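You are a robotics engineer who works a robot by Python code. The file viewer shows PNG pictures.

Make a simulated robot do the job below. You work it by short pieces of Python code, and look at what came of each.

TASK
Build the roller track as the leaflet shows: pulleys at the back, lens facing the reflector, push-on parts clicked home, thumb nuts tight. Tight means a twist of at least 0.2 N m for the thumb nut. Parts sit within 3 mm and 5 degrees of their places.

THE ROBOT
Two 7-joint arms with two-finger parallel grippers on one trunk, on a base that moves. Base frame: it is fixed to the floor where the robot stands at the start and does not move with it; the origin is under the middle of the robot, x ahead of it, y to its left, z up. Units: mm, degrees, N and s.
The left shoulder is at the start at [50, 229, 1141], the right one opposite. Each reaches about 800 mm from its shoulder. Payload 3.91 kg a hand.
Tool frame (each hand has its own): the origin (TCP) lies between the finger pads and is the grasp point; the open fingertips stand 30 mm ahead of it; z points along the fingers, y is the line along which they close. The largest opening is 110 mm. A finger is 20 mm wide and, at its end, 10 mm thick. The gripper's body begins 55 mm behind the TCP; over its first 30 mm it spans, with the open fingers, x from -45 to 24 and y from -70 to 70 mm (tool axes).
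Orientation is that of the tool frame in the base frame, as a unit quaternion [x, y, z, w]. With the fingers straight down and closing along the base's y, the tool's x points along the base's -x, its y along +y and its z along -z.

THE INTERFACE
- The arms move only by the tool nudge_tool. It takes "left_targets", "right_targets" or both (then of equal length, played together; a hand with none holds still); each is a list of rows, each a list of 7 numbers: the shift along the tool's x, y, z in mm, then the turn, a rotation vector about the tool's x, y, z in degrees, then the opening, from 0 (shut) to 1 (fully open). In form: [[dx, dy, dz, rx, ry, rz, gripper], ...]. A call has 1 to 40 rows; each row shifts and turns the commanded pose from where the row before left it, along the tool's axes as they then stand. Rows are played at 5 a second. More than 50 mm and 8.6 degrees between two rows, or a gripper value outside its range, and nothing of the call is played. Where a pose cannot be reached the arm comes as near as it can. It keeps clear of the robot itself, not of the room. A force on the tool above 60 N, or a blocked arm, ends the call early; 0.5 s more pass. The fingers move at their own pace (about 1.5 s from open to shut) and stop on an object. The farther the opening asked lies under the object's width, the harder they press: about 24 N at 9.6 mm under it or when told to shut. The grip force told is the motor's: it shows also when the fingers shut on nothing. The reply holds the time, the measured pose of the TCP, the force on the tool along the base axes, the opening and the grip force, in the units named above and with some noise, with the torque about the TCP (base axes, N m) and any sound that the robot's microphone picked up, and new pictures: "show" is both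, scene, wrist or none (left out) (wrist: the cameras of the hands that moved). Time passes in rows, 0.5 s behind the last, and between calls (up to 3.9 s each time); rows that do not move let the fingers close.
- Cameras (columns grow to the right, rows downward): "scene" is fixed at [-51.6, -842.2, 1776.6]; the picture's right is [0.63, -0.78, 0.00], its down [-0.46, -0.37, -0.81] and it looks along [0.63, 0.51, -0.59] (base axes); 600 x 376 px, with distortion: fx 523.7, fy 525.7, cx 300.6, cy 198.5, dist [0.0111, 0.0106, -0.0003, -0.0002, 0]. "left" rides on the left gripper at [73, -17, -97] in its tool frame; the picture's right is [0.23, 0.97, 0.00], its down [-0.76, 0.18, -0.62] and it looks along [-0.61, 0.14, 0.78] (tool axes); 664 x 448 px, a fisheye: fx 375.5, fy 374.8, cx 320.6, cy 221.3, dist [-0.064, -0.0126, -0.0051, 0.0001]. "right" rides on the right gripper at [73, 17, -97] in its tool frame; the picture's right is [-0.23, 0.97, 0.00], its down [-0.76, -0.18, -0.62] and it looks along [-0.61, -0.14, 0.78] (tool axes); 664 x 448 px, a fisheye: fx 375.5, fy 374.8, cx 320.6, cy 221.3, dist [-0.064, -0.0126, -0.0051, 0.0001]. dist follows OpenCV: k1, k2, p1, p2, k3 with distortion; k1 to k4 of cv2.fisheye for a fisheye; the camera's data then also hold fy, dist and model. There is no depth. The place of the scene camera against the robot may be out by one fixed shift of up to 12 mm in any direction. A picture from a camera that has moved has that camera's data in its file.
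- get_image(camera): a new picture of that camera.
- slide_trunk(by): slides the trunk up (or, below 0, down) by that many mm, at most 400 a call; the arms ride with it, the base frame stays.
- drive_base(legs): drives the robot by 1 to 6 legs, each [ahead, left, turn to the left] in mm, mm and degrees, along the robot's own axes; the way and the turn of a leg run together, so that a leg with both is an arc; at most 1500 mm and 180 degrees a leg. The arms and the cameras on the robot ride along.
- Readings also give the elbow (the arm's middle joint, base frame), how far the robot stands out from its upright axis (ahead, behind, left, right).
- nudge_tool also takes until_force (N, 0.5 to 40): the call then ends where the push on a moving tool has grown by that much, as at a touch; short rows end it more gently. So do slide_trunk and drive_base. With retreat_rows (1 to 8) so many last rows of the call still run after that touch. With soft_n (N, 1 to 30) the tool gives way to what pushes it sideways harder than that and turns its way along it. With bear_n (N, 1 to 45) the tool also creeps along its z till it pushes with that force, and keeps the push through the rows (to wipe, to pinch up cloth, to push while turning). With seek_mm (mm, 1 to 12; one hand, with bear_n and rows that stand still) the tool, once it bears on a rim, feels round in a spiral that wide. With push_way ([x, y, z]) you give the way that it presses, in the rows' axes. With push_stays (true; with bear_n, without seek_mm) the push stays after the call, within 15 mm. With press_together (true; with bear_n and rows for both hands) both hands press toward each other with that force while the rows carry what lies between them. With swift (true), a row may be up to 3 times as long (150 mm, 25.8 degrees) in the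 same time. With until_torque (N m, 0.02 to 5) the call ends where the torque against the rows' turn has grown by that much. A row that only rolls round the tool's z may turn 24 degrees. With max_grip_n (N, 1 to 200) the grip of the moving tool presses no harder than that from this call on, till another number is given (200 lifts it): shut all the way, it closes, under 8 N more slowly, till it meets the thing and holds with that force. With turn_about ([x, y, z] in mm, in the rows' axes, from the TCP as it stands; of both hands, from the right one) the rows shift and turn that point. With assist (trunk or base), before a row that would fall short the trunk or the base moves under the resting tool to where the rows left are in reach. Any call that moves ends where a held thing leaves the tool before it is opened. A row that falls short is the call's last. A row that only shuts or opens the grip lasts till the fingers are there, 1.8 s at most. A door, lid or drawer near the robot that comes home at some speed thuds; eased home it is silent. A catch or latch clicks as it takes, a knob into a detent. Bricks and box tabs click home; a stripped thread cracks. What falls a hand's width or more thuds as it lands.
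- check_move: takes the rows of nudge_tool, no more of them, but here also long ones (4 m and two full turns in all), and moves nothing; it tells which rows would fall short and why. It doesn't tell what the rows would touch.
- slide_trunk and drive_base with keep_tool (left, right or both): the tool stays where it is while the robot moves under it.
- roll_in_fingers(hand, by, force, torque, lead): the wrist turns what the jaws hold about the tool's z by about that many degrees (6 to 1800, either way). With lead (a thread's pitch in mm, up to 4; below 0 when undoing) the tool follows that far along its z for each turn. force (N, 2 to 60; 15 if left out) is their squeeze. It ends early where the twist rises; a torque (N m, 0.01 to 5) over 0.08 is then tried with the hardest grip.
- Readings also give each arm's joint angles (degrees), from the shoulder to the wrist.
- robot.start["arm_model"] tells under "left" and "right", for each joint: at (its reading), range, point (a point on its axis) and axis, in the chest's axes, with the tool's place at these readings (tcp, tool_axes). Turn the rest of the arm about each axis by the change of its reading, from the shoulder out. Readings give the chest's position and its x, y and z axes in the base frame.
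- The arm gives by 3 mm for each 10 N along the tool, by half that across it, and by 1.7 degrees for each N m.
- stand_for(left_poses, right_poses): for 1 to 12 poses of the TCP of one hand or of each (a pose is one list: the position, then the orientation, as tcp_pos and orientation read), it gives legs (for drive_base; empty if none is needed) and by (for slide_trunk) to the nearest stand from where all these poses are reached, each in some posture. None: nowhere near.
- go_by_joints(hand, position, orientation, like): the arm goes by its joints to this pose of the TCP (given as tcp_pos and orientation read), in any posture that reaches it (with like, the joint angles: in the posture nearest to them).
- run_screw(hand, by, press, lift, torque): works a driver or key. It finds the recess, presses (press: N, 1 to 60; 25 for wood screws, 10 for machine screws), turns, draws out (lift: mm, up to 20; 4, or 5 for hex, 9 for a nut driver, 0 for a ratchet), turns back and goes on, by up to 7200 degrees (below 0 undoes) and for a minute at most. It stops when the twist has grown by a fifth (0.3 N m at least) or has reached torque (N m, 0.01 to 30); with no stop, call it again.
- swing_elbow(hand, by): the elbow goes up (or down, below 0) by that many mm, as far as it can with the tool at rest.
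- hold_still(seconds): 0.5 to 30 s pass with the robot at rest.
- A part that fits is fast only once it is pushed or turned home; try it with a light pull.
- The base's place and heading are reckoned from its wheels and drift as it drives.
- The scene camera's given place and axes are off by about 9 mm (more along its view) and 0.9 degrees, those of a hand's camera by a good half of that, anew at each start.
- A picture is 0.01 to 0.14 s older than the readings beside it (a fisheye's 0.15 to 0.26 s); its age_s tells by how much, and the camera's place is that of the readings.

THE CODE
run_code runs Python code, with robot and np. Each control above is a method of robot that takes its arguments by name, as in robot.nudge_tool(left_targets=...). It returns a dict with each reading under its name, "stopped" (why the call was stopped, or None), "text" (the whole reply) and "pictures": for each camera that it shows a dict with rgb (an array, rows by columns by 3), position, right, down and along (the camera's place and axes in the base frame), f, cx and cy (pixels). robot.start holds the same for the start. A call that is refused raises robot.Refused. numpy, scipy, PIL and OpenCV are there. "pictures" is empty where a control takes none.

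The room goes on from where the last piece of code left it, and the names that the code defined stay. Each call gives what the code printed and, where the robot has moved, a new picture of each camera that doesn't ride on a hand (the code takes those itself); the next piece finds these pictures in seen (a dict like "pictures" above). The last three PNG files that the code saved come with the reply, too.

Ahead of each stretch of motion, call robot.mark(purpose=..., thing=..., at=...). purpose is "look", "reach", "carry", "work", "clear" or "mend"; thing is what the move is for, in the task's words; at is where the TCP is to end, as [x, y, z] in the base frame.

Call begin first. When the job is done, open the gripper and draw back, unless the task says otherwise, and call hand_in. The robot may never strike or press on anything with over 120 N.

Request:
begin()

```text
The code runs in /workdir/runs/start0.
time: 0.0
left_tcp_pos: [416.9, -7.6, 1238.8]
left_orientation: [0.0, 1.0, 0.0, 0.0]
left_wrist_force: [-0.3, 0.2, -0.3]
left_torque: [-0.01, 0.0, -0.02]
left_grip_width: 110.0
left_grip_force: 0.0
left_joint angles: [120.4, 6.7, -77.6, 70.0, -64.9, 113.5, -108.0]
left_elbow: [314.7, 245.6, 1301.6]
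right_tcp_pos: [334.4, -309.2, 1117.8]
right_orientation: [0.0, 1.0, 0.0, 0.0]
right_wrist_force: [0.7, 0.8, -0.3]
right_torque: [0.02, 0.01, 0.02]
right_grip_width: 109.9
right_grip_force: 0.0
right_joint angles: [-7.9, 122.3, 26.7, 120.1, -54.2, 87.4, -140.8]
right_elbow: [92.9, -487.8, 1308.7]
trunk travel left (down, up): [-361.0, 142.0]
robot x, y, heading: [2.1, 0.6, 0.1]
stands out: [462.0, 295.0, 312.0, 561.0]
chest position: [1.4, 1.2, 1141.4]
chest axes: [[1.0, 0.0, 0.0], [0.0, 1.0, 0.0], [0.0, 0.0, 1.0]]
at 0 s; pictures: scene
```

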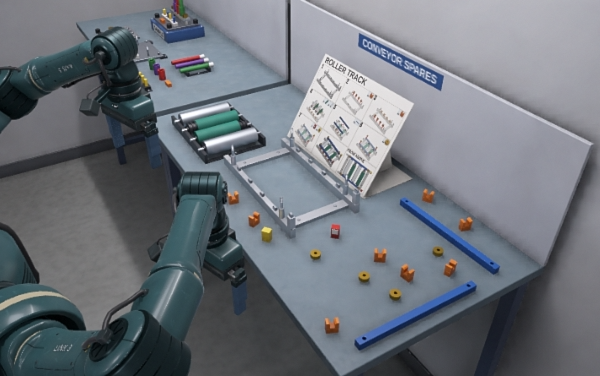

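```python
from PIL import Image
import cv2, json
print({k:(v if k not in('pictures','text','arm_model') else '...') for k,v in robot.start.items()})
print(robot.start['arm_model'])
ims={}
for c in ['scene','left','right']:
    r=robot.get_image(camera=c)
    p=r['pictures'][c]
    ims[c]=p
    print(c,{k:v for k,v in p.items() if k!='rgb'})
    im=Image.fromarray(p['rgb']); im.resize((im.width*2,im.height*2),Image.LANCZOS).save(c+'.png')
print([m for m in dir(robot) if not m.startswith('_')])
```

```text
{'stopped': None, 'text': '...', 'time': 0.0, 'left_tcp_pos': [416.9, -7.6, 1238.8], 'left_orientation': [0.0, 1.0, 0.0, 0.0], 'left_wrist_force': [-0.3, 0.2, -0.3], 'left_torque': [-0.01, 0.0, -0.02], 'left_grip_width': 110.0, 'left_grip_force': 0.0, 'left_joint angles': [120.4, 6.7, -77.6, 70.0, -64.9, 113.5, -108.0], 'left_elbow': [314.7, 245.6, 1301.6], 'right_tcp_pos': [334.4, -309.2, 1117.8], 'right_orientation': [0.0, 1.0, 0.0, 0.0], 'right_wrist_force': [0.7, 0.8, -0.3], 'right_torque': [0.02, 0.01, 0.02], 'right_grip_width': 109.9, 'right_grip_force': 0.0, 'right_joint angles': [-7.9, 122.3, 26.7, 120.1, -54.2, 87.4, -140.8], 'right_elbow': [92.9, -487.8, 1308.7], 'trunk travel left (down, up)': [-361.0, 142.0], 'robot x, y, heading': [2.1, 0.6, 0.1], 'stands out': [462.0, 295.0, 312.0, 561.0], 'chest position': [1.4, 1.2, 1141.4], 'chest axes': [[1.0, 0.0, 0.0], [0.0, 1.0, 0.0], [0.0, 0.0, 1.0]], 'pictures': '...', 'arm_model': '...'}
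{'left': {'at': [120.38, 6.68, -77.63, 70.02, -64.88, 113.53, -107.97], 'range': [[-66.0, 170.0], [-23.0, 147.0], [-147.0, 147.0], [2.0, 144.0], [-164.0, 164.0], [-115.0, 115.0], [-172.0, 172.0]], 'point': [[50.0, 164.6, 0.0], [50.0, 229.0, 0.0], [129.7, 239.8, 46.7], [315.4, 245.7, 160.6], [358.7, 170.8, 206.7], [416.5, -7.1, 288.2], [416.5, -7.1, 233.2]], 'axis': [[0.0, -1.0, 0.0], [-0.5058, 0.0, 0.8627], [-0.8568, -0.1163, -0.5023], [0.5155, -0.2128, -0.83], [-0.283, 0.872, -0.3994], [0.9512, 0.3087, 0.0001], [-0.0001, 0.0002, 1.0]], 'slides': [False, False, False, False, False, False, False], 'tcp': [416.5, -7.2, 98.2], 'tool_axes': [[-1.0, -0.0003, -0.0001], [-0.0003, 1.0, -0.0002], [0.0001, -0.0002, -1.0]]}, 'right': {'at': [-7.92, 122.26, 26.68, 120.05, -54.21, 87.37, -140.83], 'range': [[-66.0, 170.0], [-23.0, 147.0], [-147.0, 147.0], [2.0, 144.0], [-164.0, 164.0], [-115.0, 115.0], [-172.0, 172.0]], 'point': [[50.0, -164.6, 0.0], [50.0, -229.0, 0.0], [56.8, -307.6, 49.2], [91.5, -486.4, 168.9], [176.5, -438.0, 176.2], [334.5, -309.3, 166.9], [334.5, -309.3, 111.9]], 'axis': [[0.0, -1.0, 0.0], [-0.9905, 0.0, 0.1378], [0.0735, -0.8457, 0.5286], [-0.3406, 0.4769, 0.8103], [0.7745, 0.631, -0.0457], [-0.6316, 0.7753, 0.0], [0.0002, 0.0001, -1.0]], 'slides': [False, False, False, False, False, False, False], 'tcp': [334.6, -309.3, -23.1], 'tool_axes': [[-1.0, 0.0001, -0.0002], [0.0001, 1.0, 0.0001], [0.0002, 0.0001, -1.0]]}}
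scene {'position': array([ -51.6, -842.2, 1776.6]), 'right': array([ 0.6299, -0.7767,  0.    ]), 'down': array([-0.4589, -0.3722, -0.8068]), 'along': array([ 0.6266,  0.5082, -0.5909]), 'f': 523.7, 'cx': 300.6, 'cy': 198.5, 'fy': 525.7, 'dist': array([ 0.0111,  0.0106, -0.0003, -0.0002,  0.    ]), 'model': 'radial', 'age_s': 0.119}
left {'position': array([ 343.8,  -24.5, 1337. ]), 'right': array([-0.2274,  0.9738, -0.0021]), 'down': array([0.7604, 0.1789, 0.6244]), 'along': array([ 0.6084,  0.1403, -0.7811]), 'f': 375.5, 'cx': 320.6, 'cy': 221.3, 'fy': 374.8, 'dist': array([-0.064 , -0.0126, -0.0051,  0.0001]), 'model': 'fisheye', 'age_s': 0.203}
right {'position': array([ 261.3, -292. , 1215.1]), 'right': array([ 0.2274,  0.9738, -0.0011]), 'down': array([ 0.7619, -0.1771,  0.623 ]), 'along': array([ 0.6064, -0.1425, -0.7822]), 'f': 375.5, 'cx': 320.6, 'cy': 221.3, 'fy': 374.8, 'dist': array([-0.064 , -0.0126, -0.0051,  0.0001]), 'model': 'fisheye', 'age_s': 0.186}
['Refused', 'start']
at 0 s; pictures: scene.png, left.png, right.png
```

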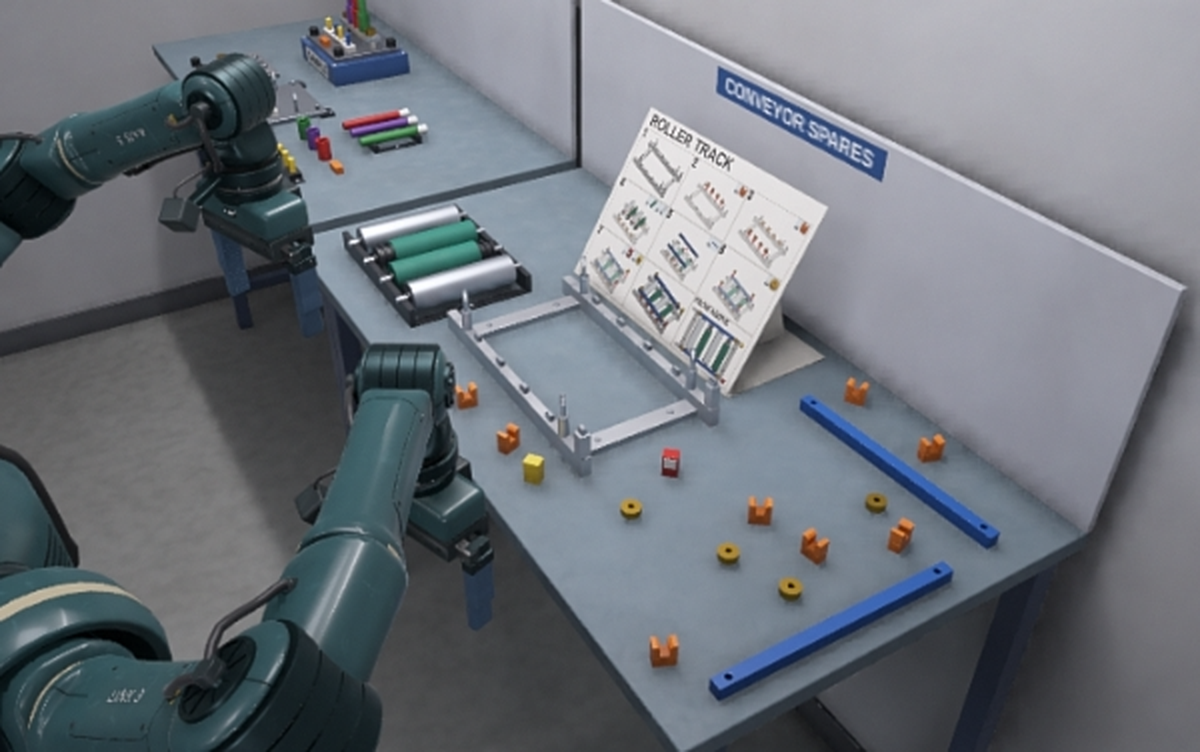

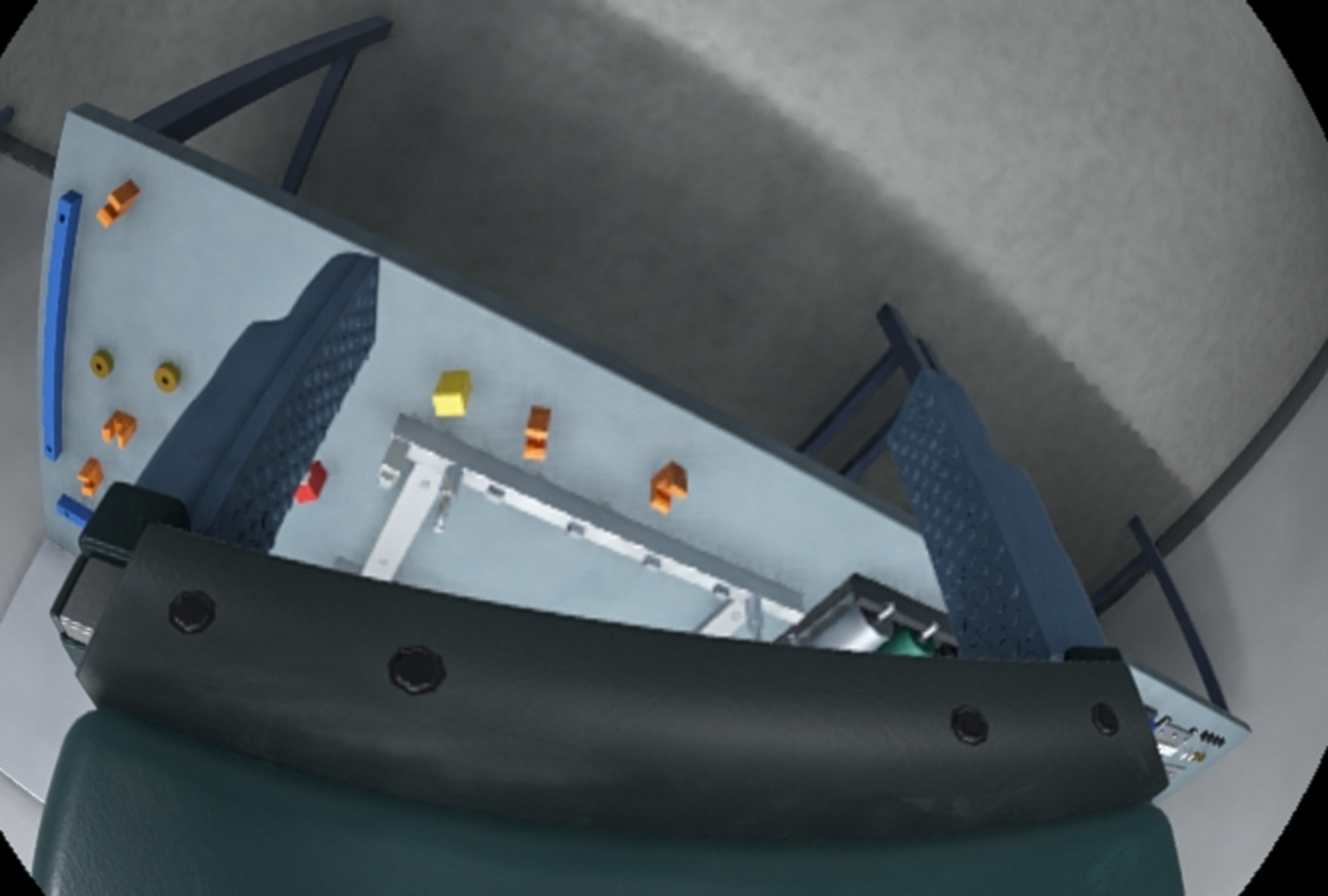

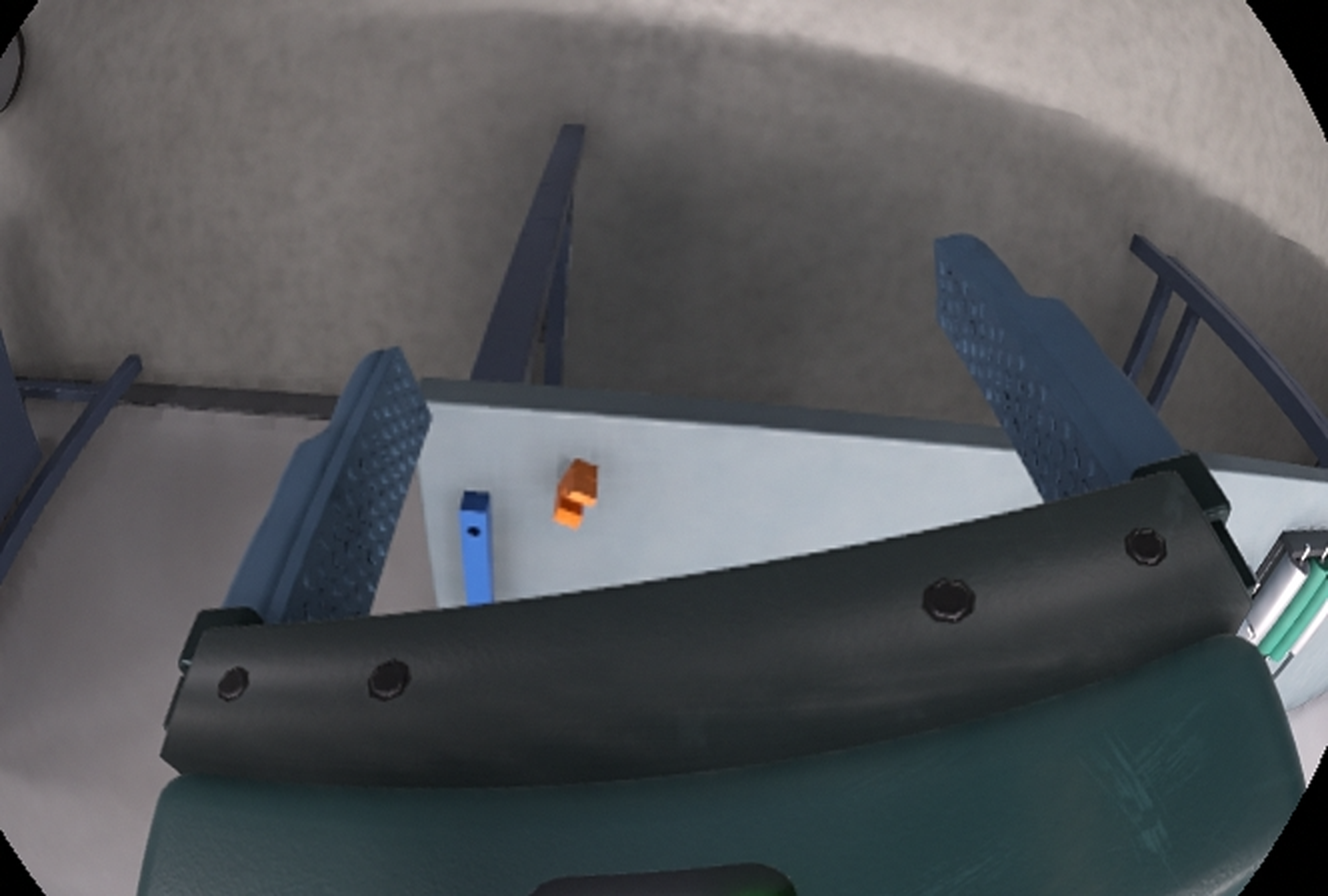

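```python
from scipy.spatial.transform import Rotation as Rot, Slerp
np.set_printoptions(precision=2,suppress=True,linewidth=150)
def KD(p):
    K=np.array([[p['f'],0,p['cx']],[0,p['fy'],p['cy']],[0,0,1.]]); return K,np.array(p['dist'],float)
def camR(p):
    R=np.array([p['right'],p['down'],p['along']]).T
    u,s,vt=np.linalg.svd(R); return u@vt
def ray(p,uv):
    K,D=KD(p); uv=np.array(uv,float).reshape(-1,1,2)
    n=cv2.fisheye.undistortPoints(uv,K,D) if p['model']=='fisheye' else cv2.undistortPoints(uv,K,D)
    n=n.reshape(-1,2); d=np.c_[n,np.ones(len(n))]@camR(p).T
    return d/np.linalg.norm(d,axis=1)[:,None]
def proj(p,P):
    P=np.array(P,float).reshape(-1,3); c=(P-p['position'])@camR(p); K,D=KD(p)
    if p['model']=='fisheye':
        r=np.hypot(c[:,0],c[:,1]); th=np.arctan2(r,c[:,2])
        td=th*(1+D[0]*th**2+D[1]*th**4+D[2]*th**6+D[3]*th**8)
        s=td/np.maximum(r,1e-9)
        return np.c_[K[0,0]*c[:,0]*s+K[0,2],K[1,1]*c[:,1]*s+K[1,2]]
    return cv2.projectPoints(c,np.zeros(3),np.zeros(3),K,D)[0].reshape(-1,2)
def onz(p,uv,z):
    d=ray(p,uv); t=(z-p['position'][2])/d[:,2]; return p['position']+d*t[:,None]
def tri(obs):
    A=np.zeros((3,3));b=np.zeros(3)
    L=[]
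    for p,uv in obs:
        d=ray(p,uv)[0];M=np.eye(3)-np.outer(d,d);A+=M;b+=M@p['position'];L.append((M,p['position']))
    X=np.linalg.solve(A,b)
    return X,[round(float(np.linalg.norm(M@(X-o))),2) for M,o in L]
def crop(p,box,s,name,grid=True):
    rgb=p['rgb'] if isinstance(p,dict) else p
    x0,y0,x1,y1=box
    im=np.array(Image.fromarray(rgb).crop(box).resize(((x1-x0)*s,(y1-y0)*s),Image.BICUBIC))
    if grid:
        st=10 if s>=6 else (20 if s>=3 else 50)
        for x in range((x0//st+1)*st,x1,st):
            X=int((x-x0+.5)*s);cv2.line(im,(X,0),(X,6),(255,255,0),1);cv2.putText(im,str(x),(X-12,18),0,.38,(255,255,0),1)
        for y in range((y0//st+1)*st,y1,st):
            Y=int((y-y0+.5)*s);cv2.line(im,(0,Y),(6,Y),(255,255,0),1);cv2.putText(im,str(y),(8,Y+4),0,.38,(255,255,0),1)
    if name: Image.fromarray(im).save(name)
    return im
S=ims['scene'];L=ims['left'];Rr=ims['right']
for n,a,b in [('yellow',(533,468),(452,393)),('o1',(508,438),(537,433)),('o2',(466,395),(668,486)),('nut',(728,552),(167,377)),('nut',(790,587),(101,364)),('o',(664,651),(118,203))]:
    print(n,tri([(S,np.array(a)/2-.25),(L,np.array(b)/2-.25)]))
print(tri([(S,np.array((664,651))/2-.25),(Rr,np.array((576,492))/2-.25)]))
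# average several scene pictures for low noise
def avg(c,n=6):
    ps=[robot.get_image(camera=c)['pictures'][c] for i in range(n)]
    p=dict(ps[-1]); p['rgb']=np.mean([q['rgb'] for q in ps],0).round().astype(np.uint8)
    for k in ['position','right','down','along']: p[k]=np.mean([q[k] for q in ps],0)
    return p
S0=avg('scene',8)
crop(S0,(280,45,420,205),7,'a.png');crop(S0,(160,90,380,250),5,'b.png');crop(S0,(290,175,520,360),5,'c.png')
print(robot.get_image(camera='scene')['text'])
```

```text
yellow (array([709.11, -97.69, 870.87]), [13.74, 13.74])
o1 (array([737.71, -24.97, 866.58]), [14.43, 14.43])
o2 (array([774.74,  94.72, 862.29]), [15.77, 15.77])
nut (array([ 752.43, -381.34,  861.62]), [11.29, 11.29])
nut (array([ 750.93, -469.97,  862.06]), [10.27, 10.27])
o (array([ 574.6 , -413.25,  869.73]), [10.73, 10.73])
(array([ 585.75, -409.43,  853.66]), [10.86, 10.86])
taken
at 0 s; pictures: a.png, b.png, c.png
```

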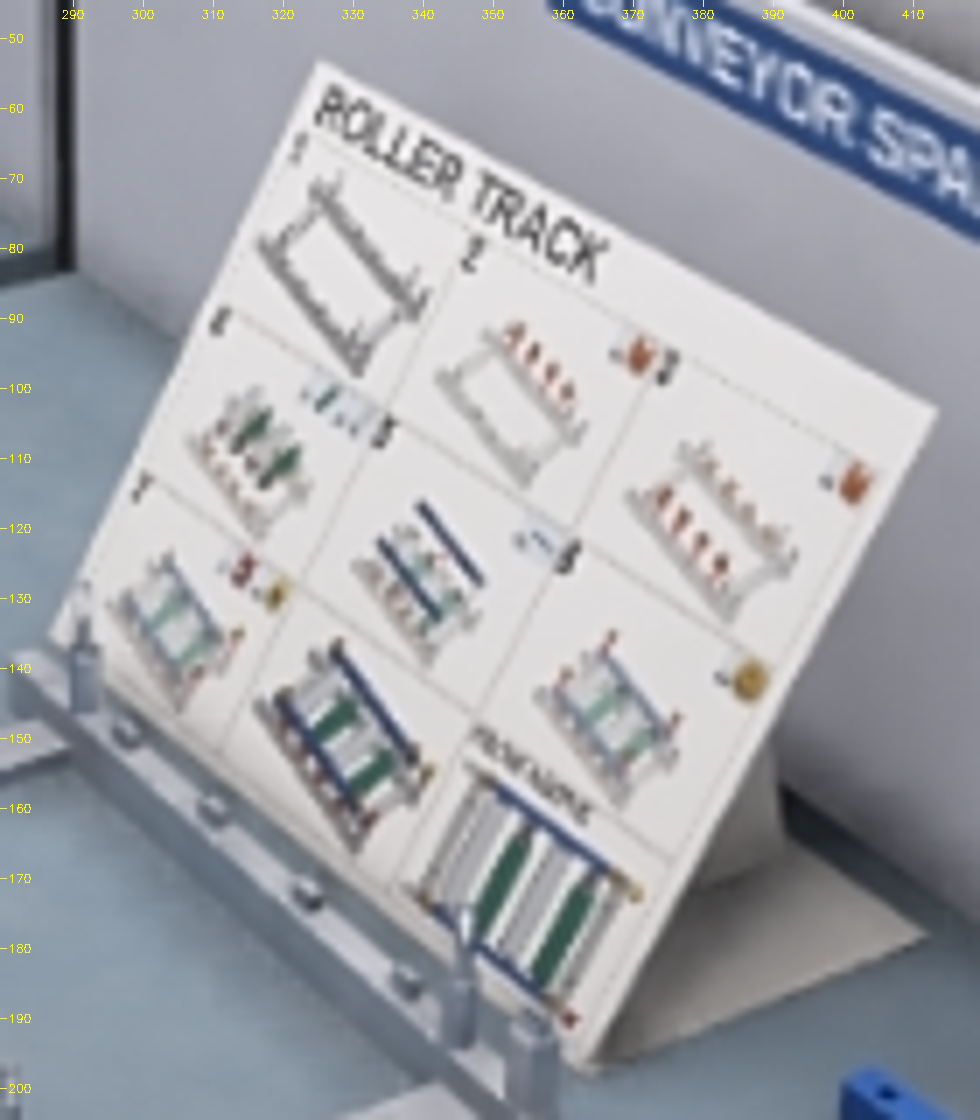

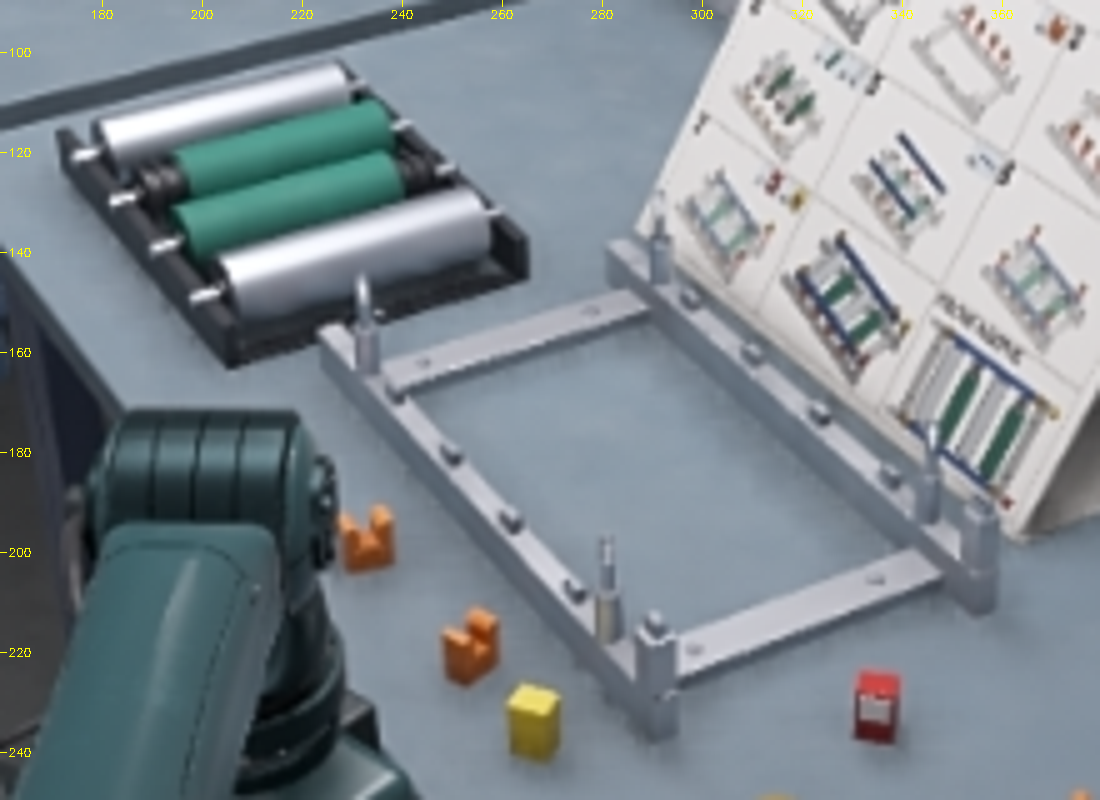

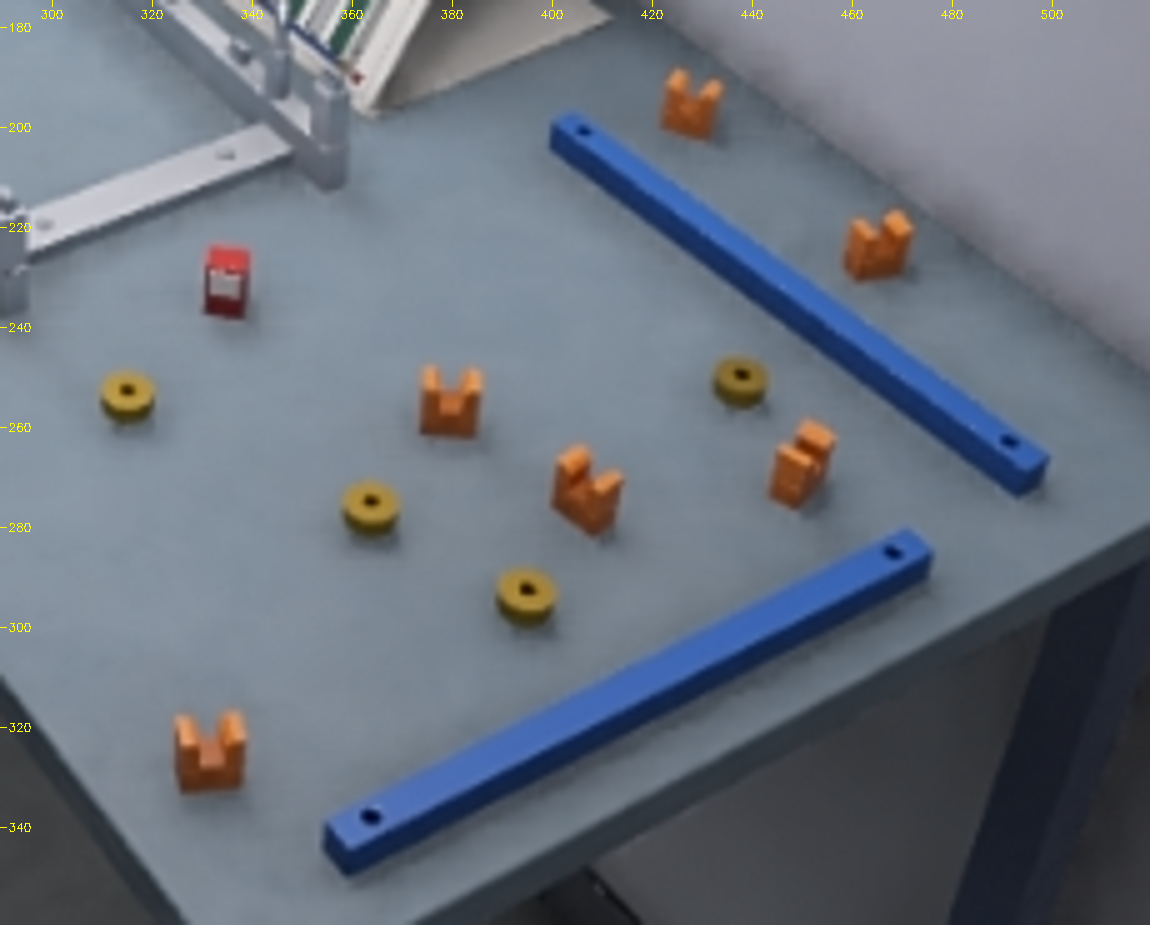

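```python
def topview(p,z,xr,yr,s=1.0,name=None,step=50):
    xs=np.arange(xr[1],xr[0],-1/s); ys=np.arange(yr[1],yr[0],-1/s)
    X,Y=np.meshgrid(xs,ys,indexing='ij')
    uv=proj(p,np.c_[X.ravel(),Y.ravel(),np.full(X.size,z)]).astype(np.float32)
    im=cv2.remap(p['rgb'],uv[:,0].reshape(X.shape),uv[:,1].reshape(X.shape),cv2.INTER_CUBIC)
    if step:
        for x in range(int(xr[0]//step+1)*step,int(xr[1]),step):
            r=int(round((xr[1]-x)*s));cv2.line(im,(0,r),(8,r),(255,255,0),1);cv2.putText(im,str(x),(10,r+4),0,.4,(255,255,0),1)
            for y in range(int(yr[0]//step+1)*step,int(yr[1]),step):
                c=int(round((yr[1]-y)*s));cv2.circle(im,(c,r),1,(255,255,0),-1)
        for y in range(int(yr[0]//step+1)*step,int(yr[1]),step):
            c=int(round((yr[1]-y)*s));cv2.line(im,(c,0),(c,8),(255,255,0),1);cv2.putText(im,str(y),(c-15,20),0,.4,(255,255,0),1)
    if name: Image.fromarray(im).save(name)
    return im
topview(S0,850,(450,1350),(-750,650),1,'a.png',100)
topview(L,850,(450,1350),(-750,650),1,'b.png',100)
topview(Rr,850,(450,1350),(-750,650),1,'c.png',100)
print(tri([(L,np.array((118,203))/2-.25),(Rr,np.array((576,492))/2-.25)]))
print(tri([(L,np.array((62,216))/2-.25),(Rr,np.array((474,531))/2-.25)]))
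print(tri([(L,np.array((67,112))/2-.25),(Rr,np.array((420,400))/2-.25)]))
```

```text
(array([ 561.39, -405.59,  868.66]), [2.31, 2.31])
(array([ 574.82, -479.98,  873.33]), [1.04, 1.04])
(array([ 479.61, -482.85,  856.73]), [3.3, 3.3])
at 0 s; pictures: a.png, b.png, c.png
```

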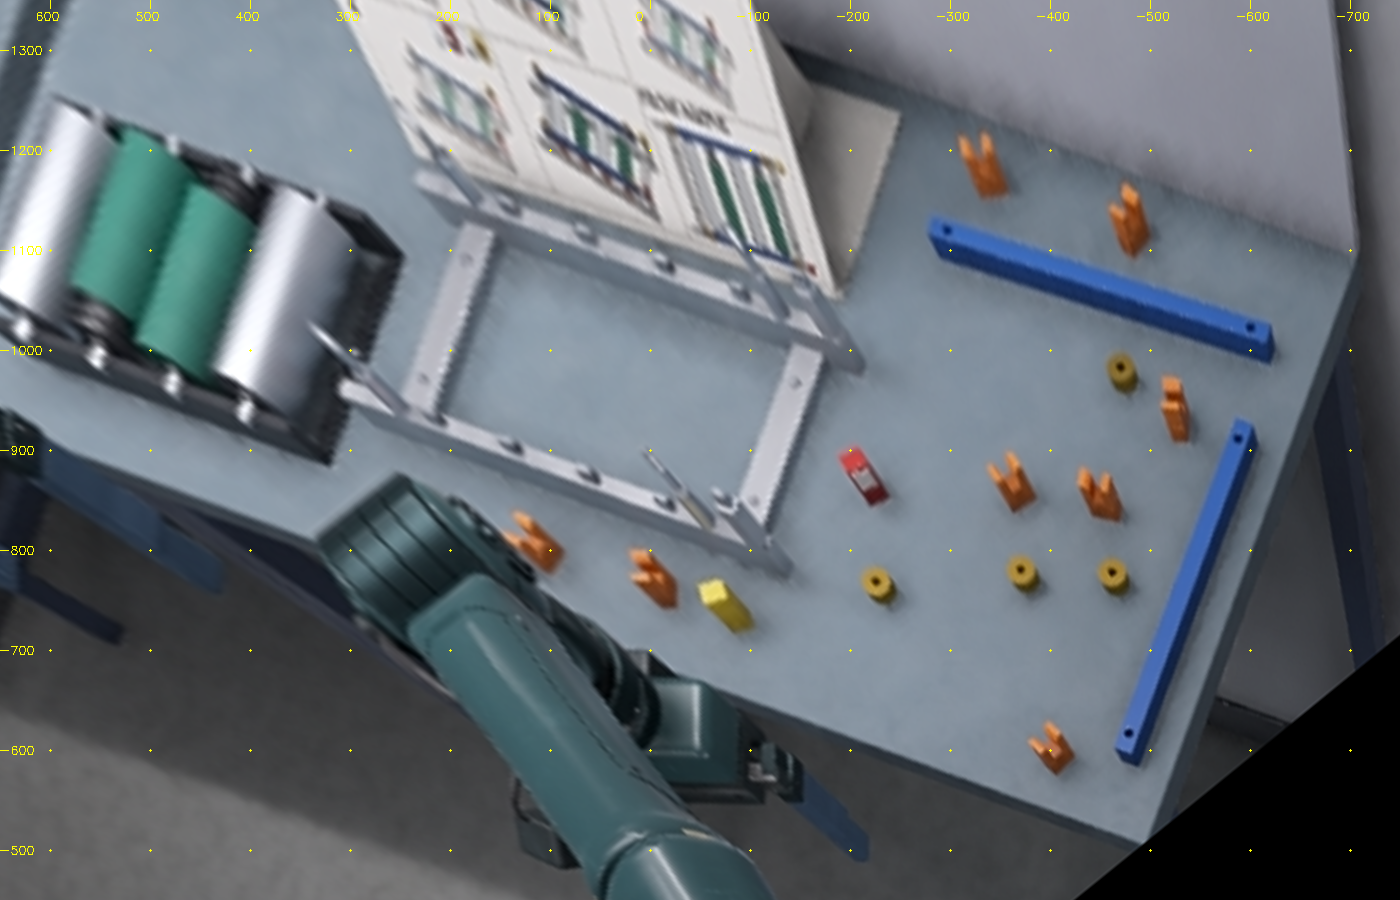

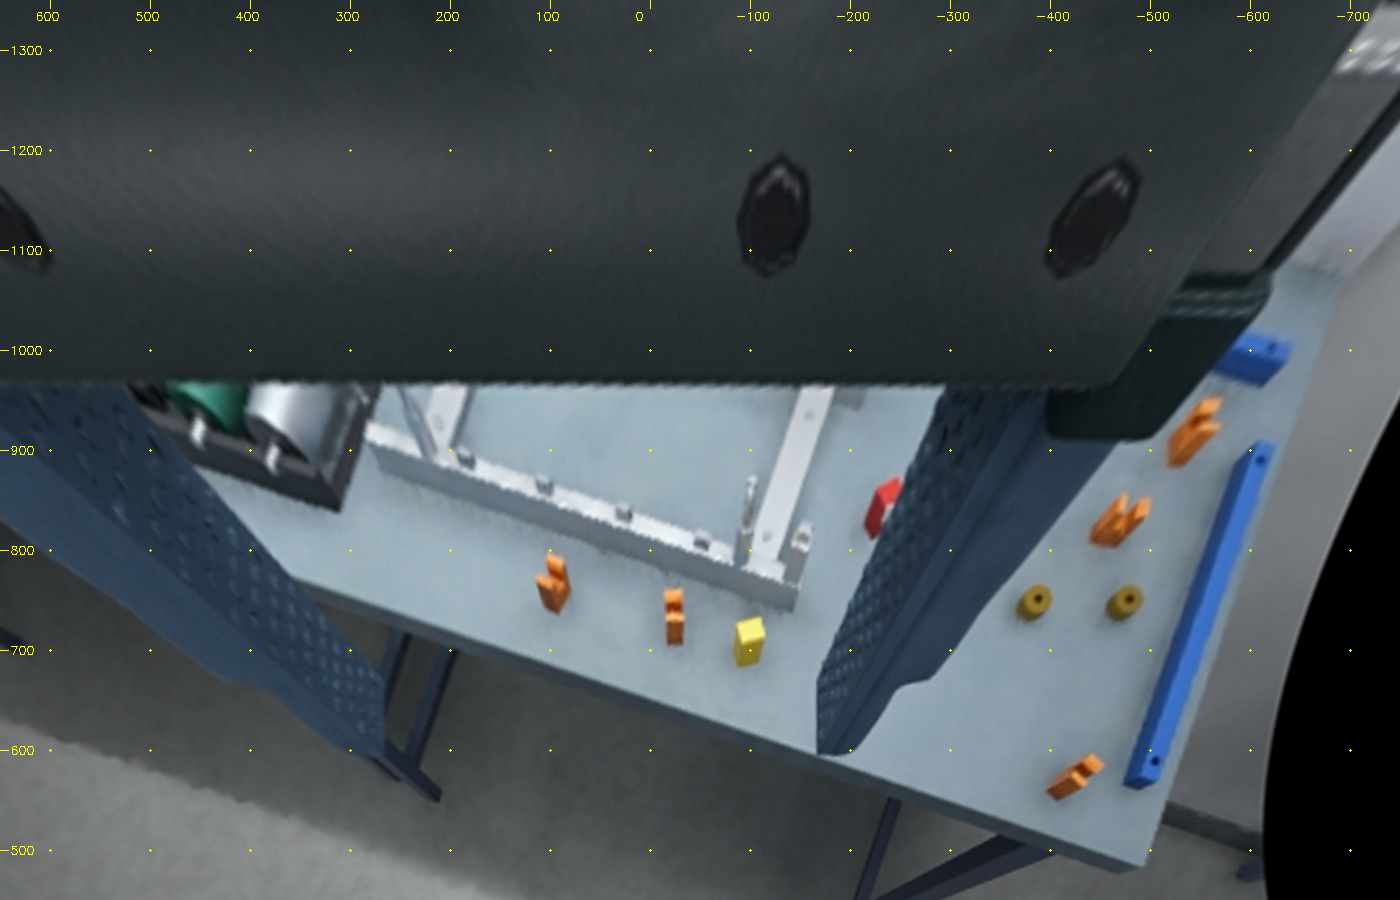

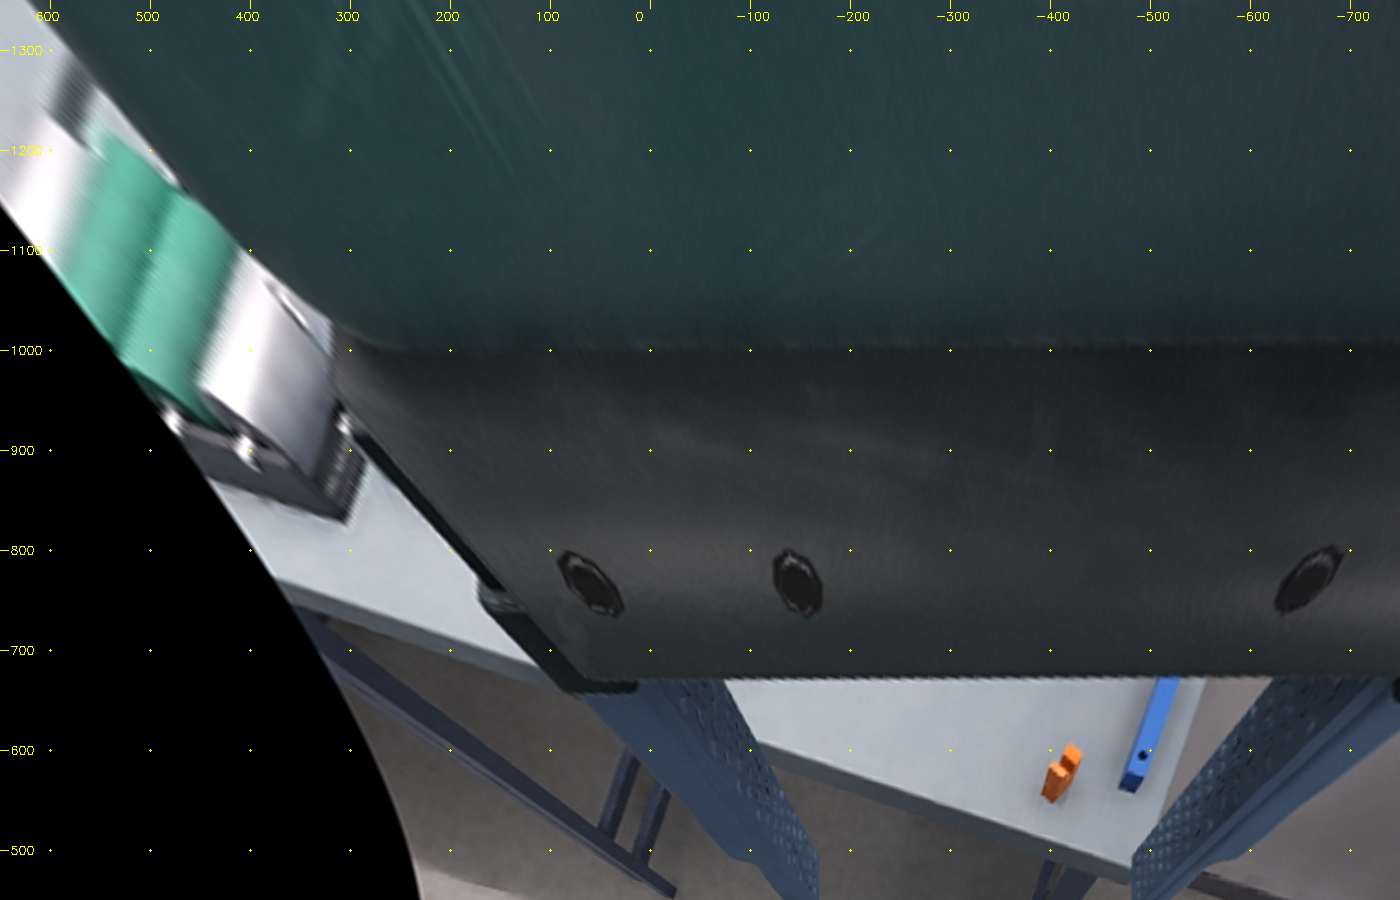

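```python
TH=np.radians(-18.4)
Ub=np.array([np.cos(TH),np.sin(TH),0]);Vb=np.array([-np.sin(TH),np.cos(TH),0])
def B(u,v,z): return Ub*u+Vb*v+np.array([0,0,z])
def toB(P): P=np.array(P,float); return np.stack([P@Ub,P@Vb,P[...,2]],-1)
Rdown=Rot.from_quat([0,1,0,0])
def ori(yaw,tilt=0):
    # yaw: base heading of the tool's -x ; tilt: fingers lean forward (toward -x) by tilt deg
    return Rot.from_euler('z',yaw,degrees=True)*Rot.from_euler('y',-tilt,degrees=True)*Rdown
print(ori(0,30).as_matrix())
def pose(P,R): return [float(x) for x in list(P)+list(R.as_quat())]
for nm,ps in [('far rail',[pose(B(990,v,910),ori(-18.4)) for v in (230,470)]),('far rail one',[pose(B(990,300,910),ori(-18.4))]),
   ('far sad',[pose(B(1185,36,890),ori(-18.4))]),('far sad tilt',[pose(B(1185,36,890),ori(-18.4,40))]),('1100',[pose(B(1100,36,890),ori(-18.4))]),('1050',[pose(B(1050,36,890),ori(-18.4))]),('1130',[pose(B(1130,200,890),ori(-18.4))])]:
    try:
        r=robot.stand_for(right_poses=ps); print(nm,{k:v for k,v in r.items() if k!='pictures'})
    except Exception as e: print(nm,'ERR',e)
crop(S0,(0,20,300,376),3,'a.png')
```

```text
[[-0.87  0.    0.5 ]
 [ 0.    1.    0.  ]
 [-0.5   0.   -0.87]]
far rail {'stopped': None, 'text': 'legs: [[525.0, 300.0, 0.0], [0.0, 0.0, 15.0]]\nby: 0.0', 'legs': [[525.0, 300.0, 0.0], [0.0, 0.0, 15.0]], 'by': 0.0}
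far rail one {'stopped': None, 'text': 'legs: [[450.0, 75.0, 0.0], [0.0, 0.0, 15.0]]\nby: 0.0', 'legs': [[450.0, 75.0, 0.0], [0.0, 0.0, 15.0]], 'by': 0.0}
far sad {'stopped': None, 'text': 'legs: [[375.0, -150.0, 0.0], [0.0, 0.0, 60.0]]\nby: 0.0', 'legs': [[375.0, -150.0, 0.0], [0.0, 0.0, 60.0]], 'by': 0.0}
far sad tilt {'stopped': None, 'text': 'legs: [[450.0, 75.0, 0.0], [0.0, 0.0, 15.0]]\nby: -100.0', 'legs': [[450.0, 75.0, 0.0], [0.0, 0.0, 15.0]], 'by': -100.0}
1100 {'stopped': None, 'text': 'legs: [[450.0, 75.0, 0.0], [0.0, 0.0, 30.0]]\nby: 0.0', 'legs': [[450.0, 75.0, 0.0], [0.0, 0.0, 30.0]], 'by': 0.0}
1050 {'stopped': None, 'text': 'legs: [[450.0, 75.0, 0.0], [0.0, 0.0, 15.0]]\nby: 0.0', 'legs': [[450.0, 75.0, 0.0], [0.0, 0.0, 15.0]], 'by': 0.0}
1130 {'stopped': None, 'text': 'legs: [[450.0, 75.0, 0.0], [0.0, 0.0, 60.0]]\nby: 0.0', 'legs': [[450.0, 75.0, 0.0], [0.0, 0.0, 60.0]], 'by': 0.0}
at 0 s; pictures: scene, a.png
```

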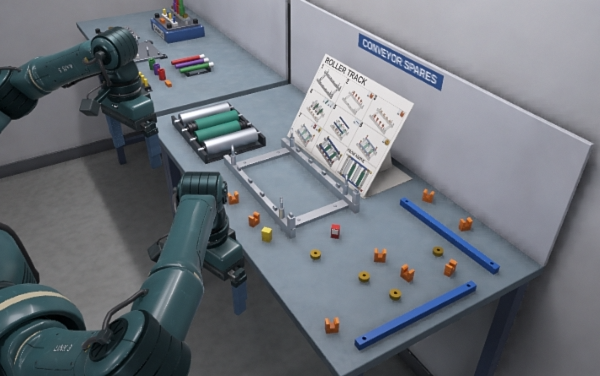

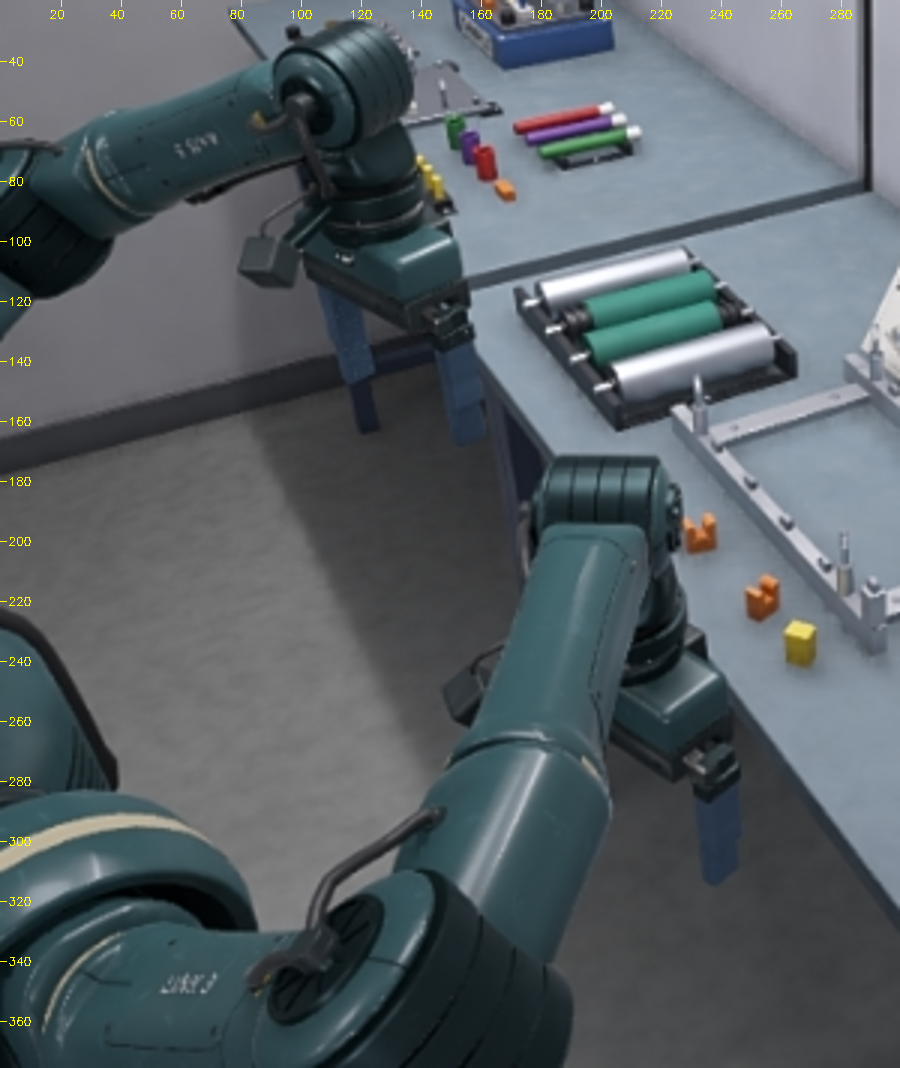

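```python
from scipy.optimize import least_squares
AM=robot.start['arm_model']
def fk(hand,q,full=False):
    m=AM[hand];R=np.eye(3);t=np.zeros(3);pts=[]
    for i in range(7):
        a=np.array(m['axis'][i]);a=a/np.linalg.norm(a);p=np.array(m['point'][i])
        pts.append(R@p+t)
        Ri=Rot.from_rotvec(a*np.radians(q[i]-m['at'][i])).as_matrix()
        t=t+R@(p-Ri@p);R=R@Ri
    P=R@np.array(m['tcp'])+t;Rt=R@np.array(m['tool_axes']).T
    return (P,Rt,np.array(pts)) if full else (P,Rt)
for q in ([0]*7,[90,0,0,2,0,0,0]):
    P,R,pts=fk('right',q,True);print(P,R,pts,sep='\n')
# probe whether stand_for minds the bench
for u in (1185,1220,1250,1280,1320,1400):
    r=robot.stand_for(right_poses=[pose(B(u,200,890),ori(-18.4))])
    l=r.get('legs'); print(u,r['text'].replace('\n',' '), toB([l[0][0],l[0][1],0]) if l else None)
# bench legs from left camera
for uv in [(885,310),(388,22),(1135,520)]:
    print(toB(onz(L,np.array(uv)/2,0)))
for uv in [(572,128),(1137,240),(133,358)]:
    print(toB(onz(Rr,np.array(uv)/2,0)))
print('edge',toB(onz(L,np.array([(67,112),(500,322),(900,524)])/2,855)),toB(onz(Rr,np.array([(432,400),(700,424),(1000,450)])/2,855)))
```

```text
[  50.04 -228.96 -800.04]
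[[-1.  0.  0.]
 [ 0.  1.  0.]
 [-0.  0. -1.]]
[[  50.   -164.6     0.  ]
 [  50.   -229.      0.  ]
 [  49.96 -229.05  -92.98]
 [  69.91 -228.93 -310.01]
 [  49.96 -228.97 -406.05]
 [  49.95 -228.96 -610.04]
 [  49.96 -228.96 -665.04]]
[ 850.44 -228.96   17.15]
[[ 0.03 -0.    1.  ]
 [ 0.    1.    0.  ]
 [-1.    0.    0.03]]
[[  50.   -164.6     0.  ]
 [  50.   -229.      0.  ]
 [ 142.98 -229.05   -0.04]
 [ 360.01 -228.93   19.91]
 [ 456.68 -228.97    3.33]
 [ 660.56 -228.96   10.43]
 [ 715.52 -228.96   12.37]]
1185 legs: [[450.0, 75.0, 0.0], [0.0, 0.0, 60.0]] by: 0.0 [403.32 213.21   0.  ]
1220 legs: [[450.0, 0.0, 0.0], [0.0, 0.0, 60.0]] by: -200.0 [426.99 142.04   0.  ]
1250 legs: None by: None None
1280 legs: None by: None None
1320 legs: None by: None None
1400 legs: None by: None None
[[674.03 890.64   0.  ]]
[[ 656.21 -256.45    0.  ]]
[[ 699.89 2121.42    0.  ]]
[[ 654.9  -281.24    0.  ]]
[[669.83 871.88   0.  ]]
[[ 1161.47 -1314.53     0.  ]]
edge [[ 612.42 -309.74  855.  ]
 [ 619.84  136.19  855.  ]
 [ 618.21  548.3   855.  ]] [[ 604.55 -297.88  855.  ]
 [ 608.16 -134.75  855.  ]
 [ 609.51   75.64  855.  ]]
at 0 s; pictures: scene
```

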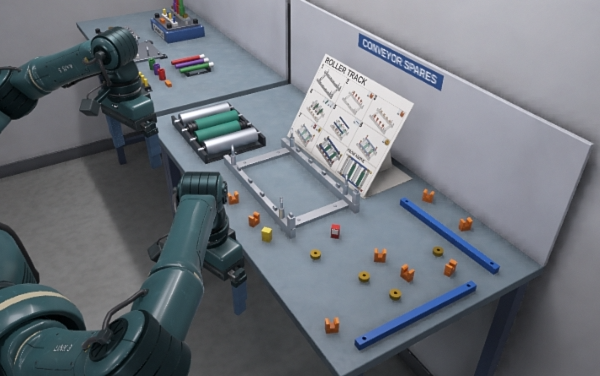

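```python
L0=avg('left',5);R0=avg('right',5)
def blobs(p,kind,minA=12):
    hsv=cv2.cvtColor(p['rgb'],cv2.COLOR_RGB2HSV).astype(int);h,s,v=hsv[...,0],hsv[...,1],hsv[...,2]
    m={'o':(h>=5)&(h<=17)&(s>110)&(v>60),'n':(h>=19)&(h<=36)&(s>100)&(v>40),'r':((h<4)|(h>172))&(s>120)&(v>50),'b':(h>104)&(h<118)&(s>140)&(v>60)}[kind]
    n,l,st,c=cv2.connectedComponentsWithStats(m.astype(np.uint8))
    return [(c[i].round(1),int(st[i,4])) for i in range(1,n) if st[i,4]>=minA]
for k,z in (('o',870),('n',865),('r',870)):
    for nm,p in (('S',S0),('L',L0),('R',R0)):
        print(k,nm)
        for c,a in blobs(p,k): print('   ',c,a,toB(onz(p,c,z))[0])
```

```text
o S
    [178.   6.] 13 [1298.5  2205.77  870.  ]
    [162.1  20.2] 19 [1127.46 2007.75  870.  ]
    [167.9  83.3] 24 [ 852.44 1208.43  870.  ]
    [427.5 196. ] 96 [1204.93   37.07  870.  ]
    [233.2 198.4] 82 [716.85 334.58 870.  ]
    [253.9 219.4] 100 [720.96 215.21 870.  ]
    [465.1 224.3] 126 [1199.12 -115.55  870.  ]
    [379.7 255.8] 112 [920.46 -88.25 870.  ]
    [449.8 267.6] 124 [1039.52 -215.12  870.  ]
    [406.6 273.1] 140 [ 936.15 -172.12  870.  ]
    [331.6 325.8] 153 [ 686.33 -206.97  870.  ]
o L
    [ 58.4 101.4] 210 [ 663.05 -209.1   870.  ]
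    [268.1 216.3] 213 [687.68 203.38 870.  ]
    [ 59.6 213.6] 178 [ 907.28 -170.93  870.  ]
    [ 45.2 237.9] 134 [1010.45 -211.74  870.  ]
    [333.4 242.8] 262 [680.68 322.03 870.  ]
o R
    [287.4 246.2] 475 [ 657.27 -207.38  870.  ]
n S
    [143.1  79.7] 50 [ 780.63 1310.65  865.  ]
    [266.3 234.3] 113 [721.24 146.3  865.  ]
    [437.6 251. ] 70 [1062.44 -150.66  865.  ]
    [315.1 254. ] 71 [788.52  10.51 865.  ]
    [363.6 276.4] 83 [ 843.64 -120.58  865.  ]
    [394.9 293.9] 94 [ 870.   -206.04  865.  ]
n L
    [ 50.4 181.5] 93 [ 842.16 -204.69  865.  ]
    [ 83.4 188.3] 122 [ 815.05 -121.52  865.  ]
    [225.9 195.9] 303 [690.39 128.61 865.  ]
n R
r S
    [177.   6.] 13 [1293.58 2208.84  870.  ]
    [185.3  59.6] 56 [1014.83 1413.57  870.  ]
    [161.4  74. ] 61 [ 864.14 1315.17  870.  ]
    [335.2 226.7] 31 [892.79  67.69 870.  ]
    [334.6 235.9] 17 [868.94  37.13 870.  ]
r L
    [155.5 242.1] 146 [851.88  48.99 870.  ]
r R
at 0 s; pictures: none, as the robot has not moved
```

```python
ST={k:v for k,v in robot.start.items() if k not in('pictures','arm_model')}
def upd(r):
    for k,v in r.items():
        if k!='pictures': ST[k]=v
    return r
def leg_to(u,v,relh):
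    x,y,h=ST['robot x, y, heading'];T=B(u,v,0);h1=relh-18.4
    d=Rot.from_euler('z',-h,degrees=True).apply([T[0]-x,T[1]-y,0])[:2];th=np.radians(h1-h)
    if abs(th)>1e-4:
        V=np.array([[np.sin(th),np.cos(th)-1],[1-np.cos(th),np.sin(th)]])/th;d=np.linalg.solve(V,d)
    return [float(d[0]),float(d[1]),float(h1-h)]
lg=leg_to(403,130,55);print(lg)
robot.mark(purpose='reach',thing='roller track parts on the bench',at=[float(x) for x in B(848,226,1118)])
r=upd(robot.drive_base(legs=[lg]));print(r['text']);print(r.keys())
print(toB(r['right_tcp_pos']),toB(r['left_tcp_pos']))
def big(p,name,s=2,flip=False):
    im=Image.fromarray(p['rgb']).resize((p['rgb'].shape[1]*s,p['rgb'].shape[0]*s),Image.BICUBIC)
    (im.rotate(180) if flip else im).save(name)
R1=avg('right',4);L1=avg('left',4);big(R1,'a.png');big(L1,'b.png')
```

```text
[405.3245006699156, -139.21227415826942, 36.5]
time: 2.7
left_tcp_pos: [755.2, 231.1, 1239.2]
left_orientation: [-0.305, 0.952, 0.0, -0.001]
left_wrist_force: [-0.5, 0.3, -0.5]
left_torque: [0.01, -0.03, -0.02]
left_grip_width: 110.0
left_grip_force: 0.1
left_joint angles: [120.4, 6.7, -77.6, 70.0, -64.9, 113.5, -108.0]
left_elbow: [526.3, 380.9, 1300.9]
right_tcp_pos: [864.6, -62.9, 1117.8]
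right_orientation: [-0.305, 0.952, 0.001, 0.0]
right_wrist_force: [0.3, 0.1, 0.4]
right_torque: [0.01, -0.01, 0.02]
right_grip_width: 109.9
right_grip_force: 0.1
right_joint angles: [-7.9, 122.3, 26.7, 120.0, -54.2, 87.4, -140.8]
right_elbow: [769.1, -348.9, 1309.3]
trunk travel left (down, up): [-361.0, 142.0]
robot x, y, heading: [409.2, -4.3, 35.4]
stands out: [461.0, 295.0, 313.0, 561.0]
chest position: [411.8, -3.7, 1141.6]
chest axes: [[0.8139, 0.581, 0.0005], [-0.581, 0.8139, -0.0001], [-0.0004, -0.0002, 1.0]]
dict_keys(['stopped', 'text', 'time', 'left_tcp_pos', 'left_orientation', 'left_wrist_force', 'left_torque', 'left_grip_width', 'left_grip_force', 'left_joint angles', 'left_elbow', 'right_tcp_pos', 'right_orientation', 'right_wrist_force', 'right_torque', 'right_grip_width', 'right_grip_force', 'right_joint angles', 'right_elbow', 'trunk travel left (down, up)', 'robot x, y, heading', 'stands out', 'chest position', 'chest axes', 'pictures'])
[ 840.25  213.23 1117.8 ] [ 643.64  457.66 1239.2 ]
at 3 s; pictures: scene, a.png, b.png
```

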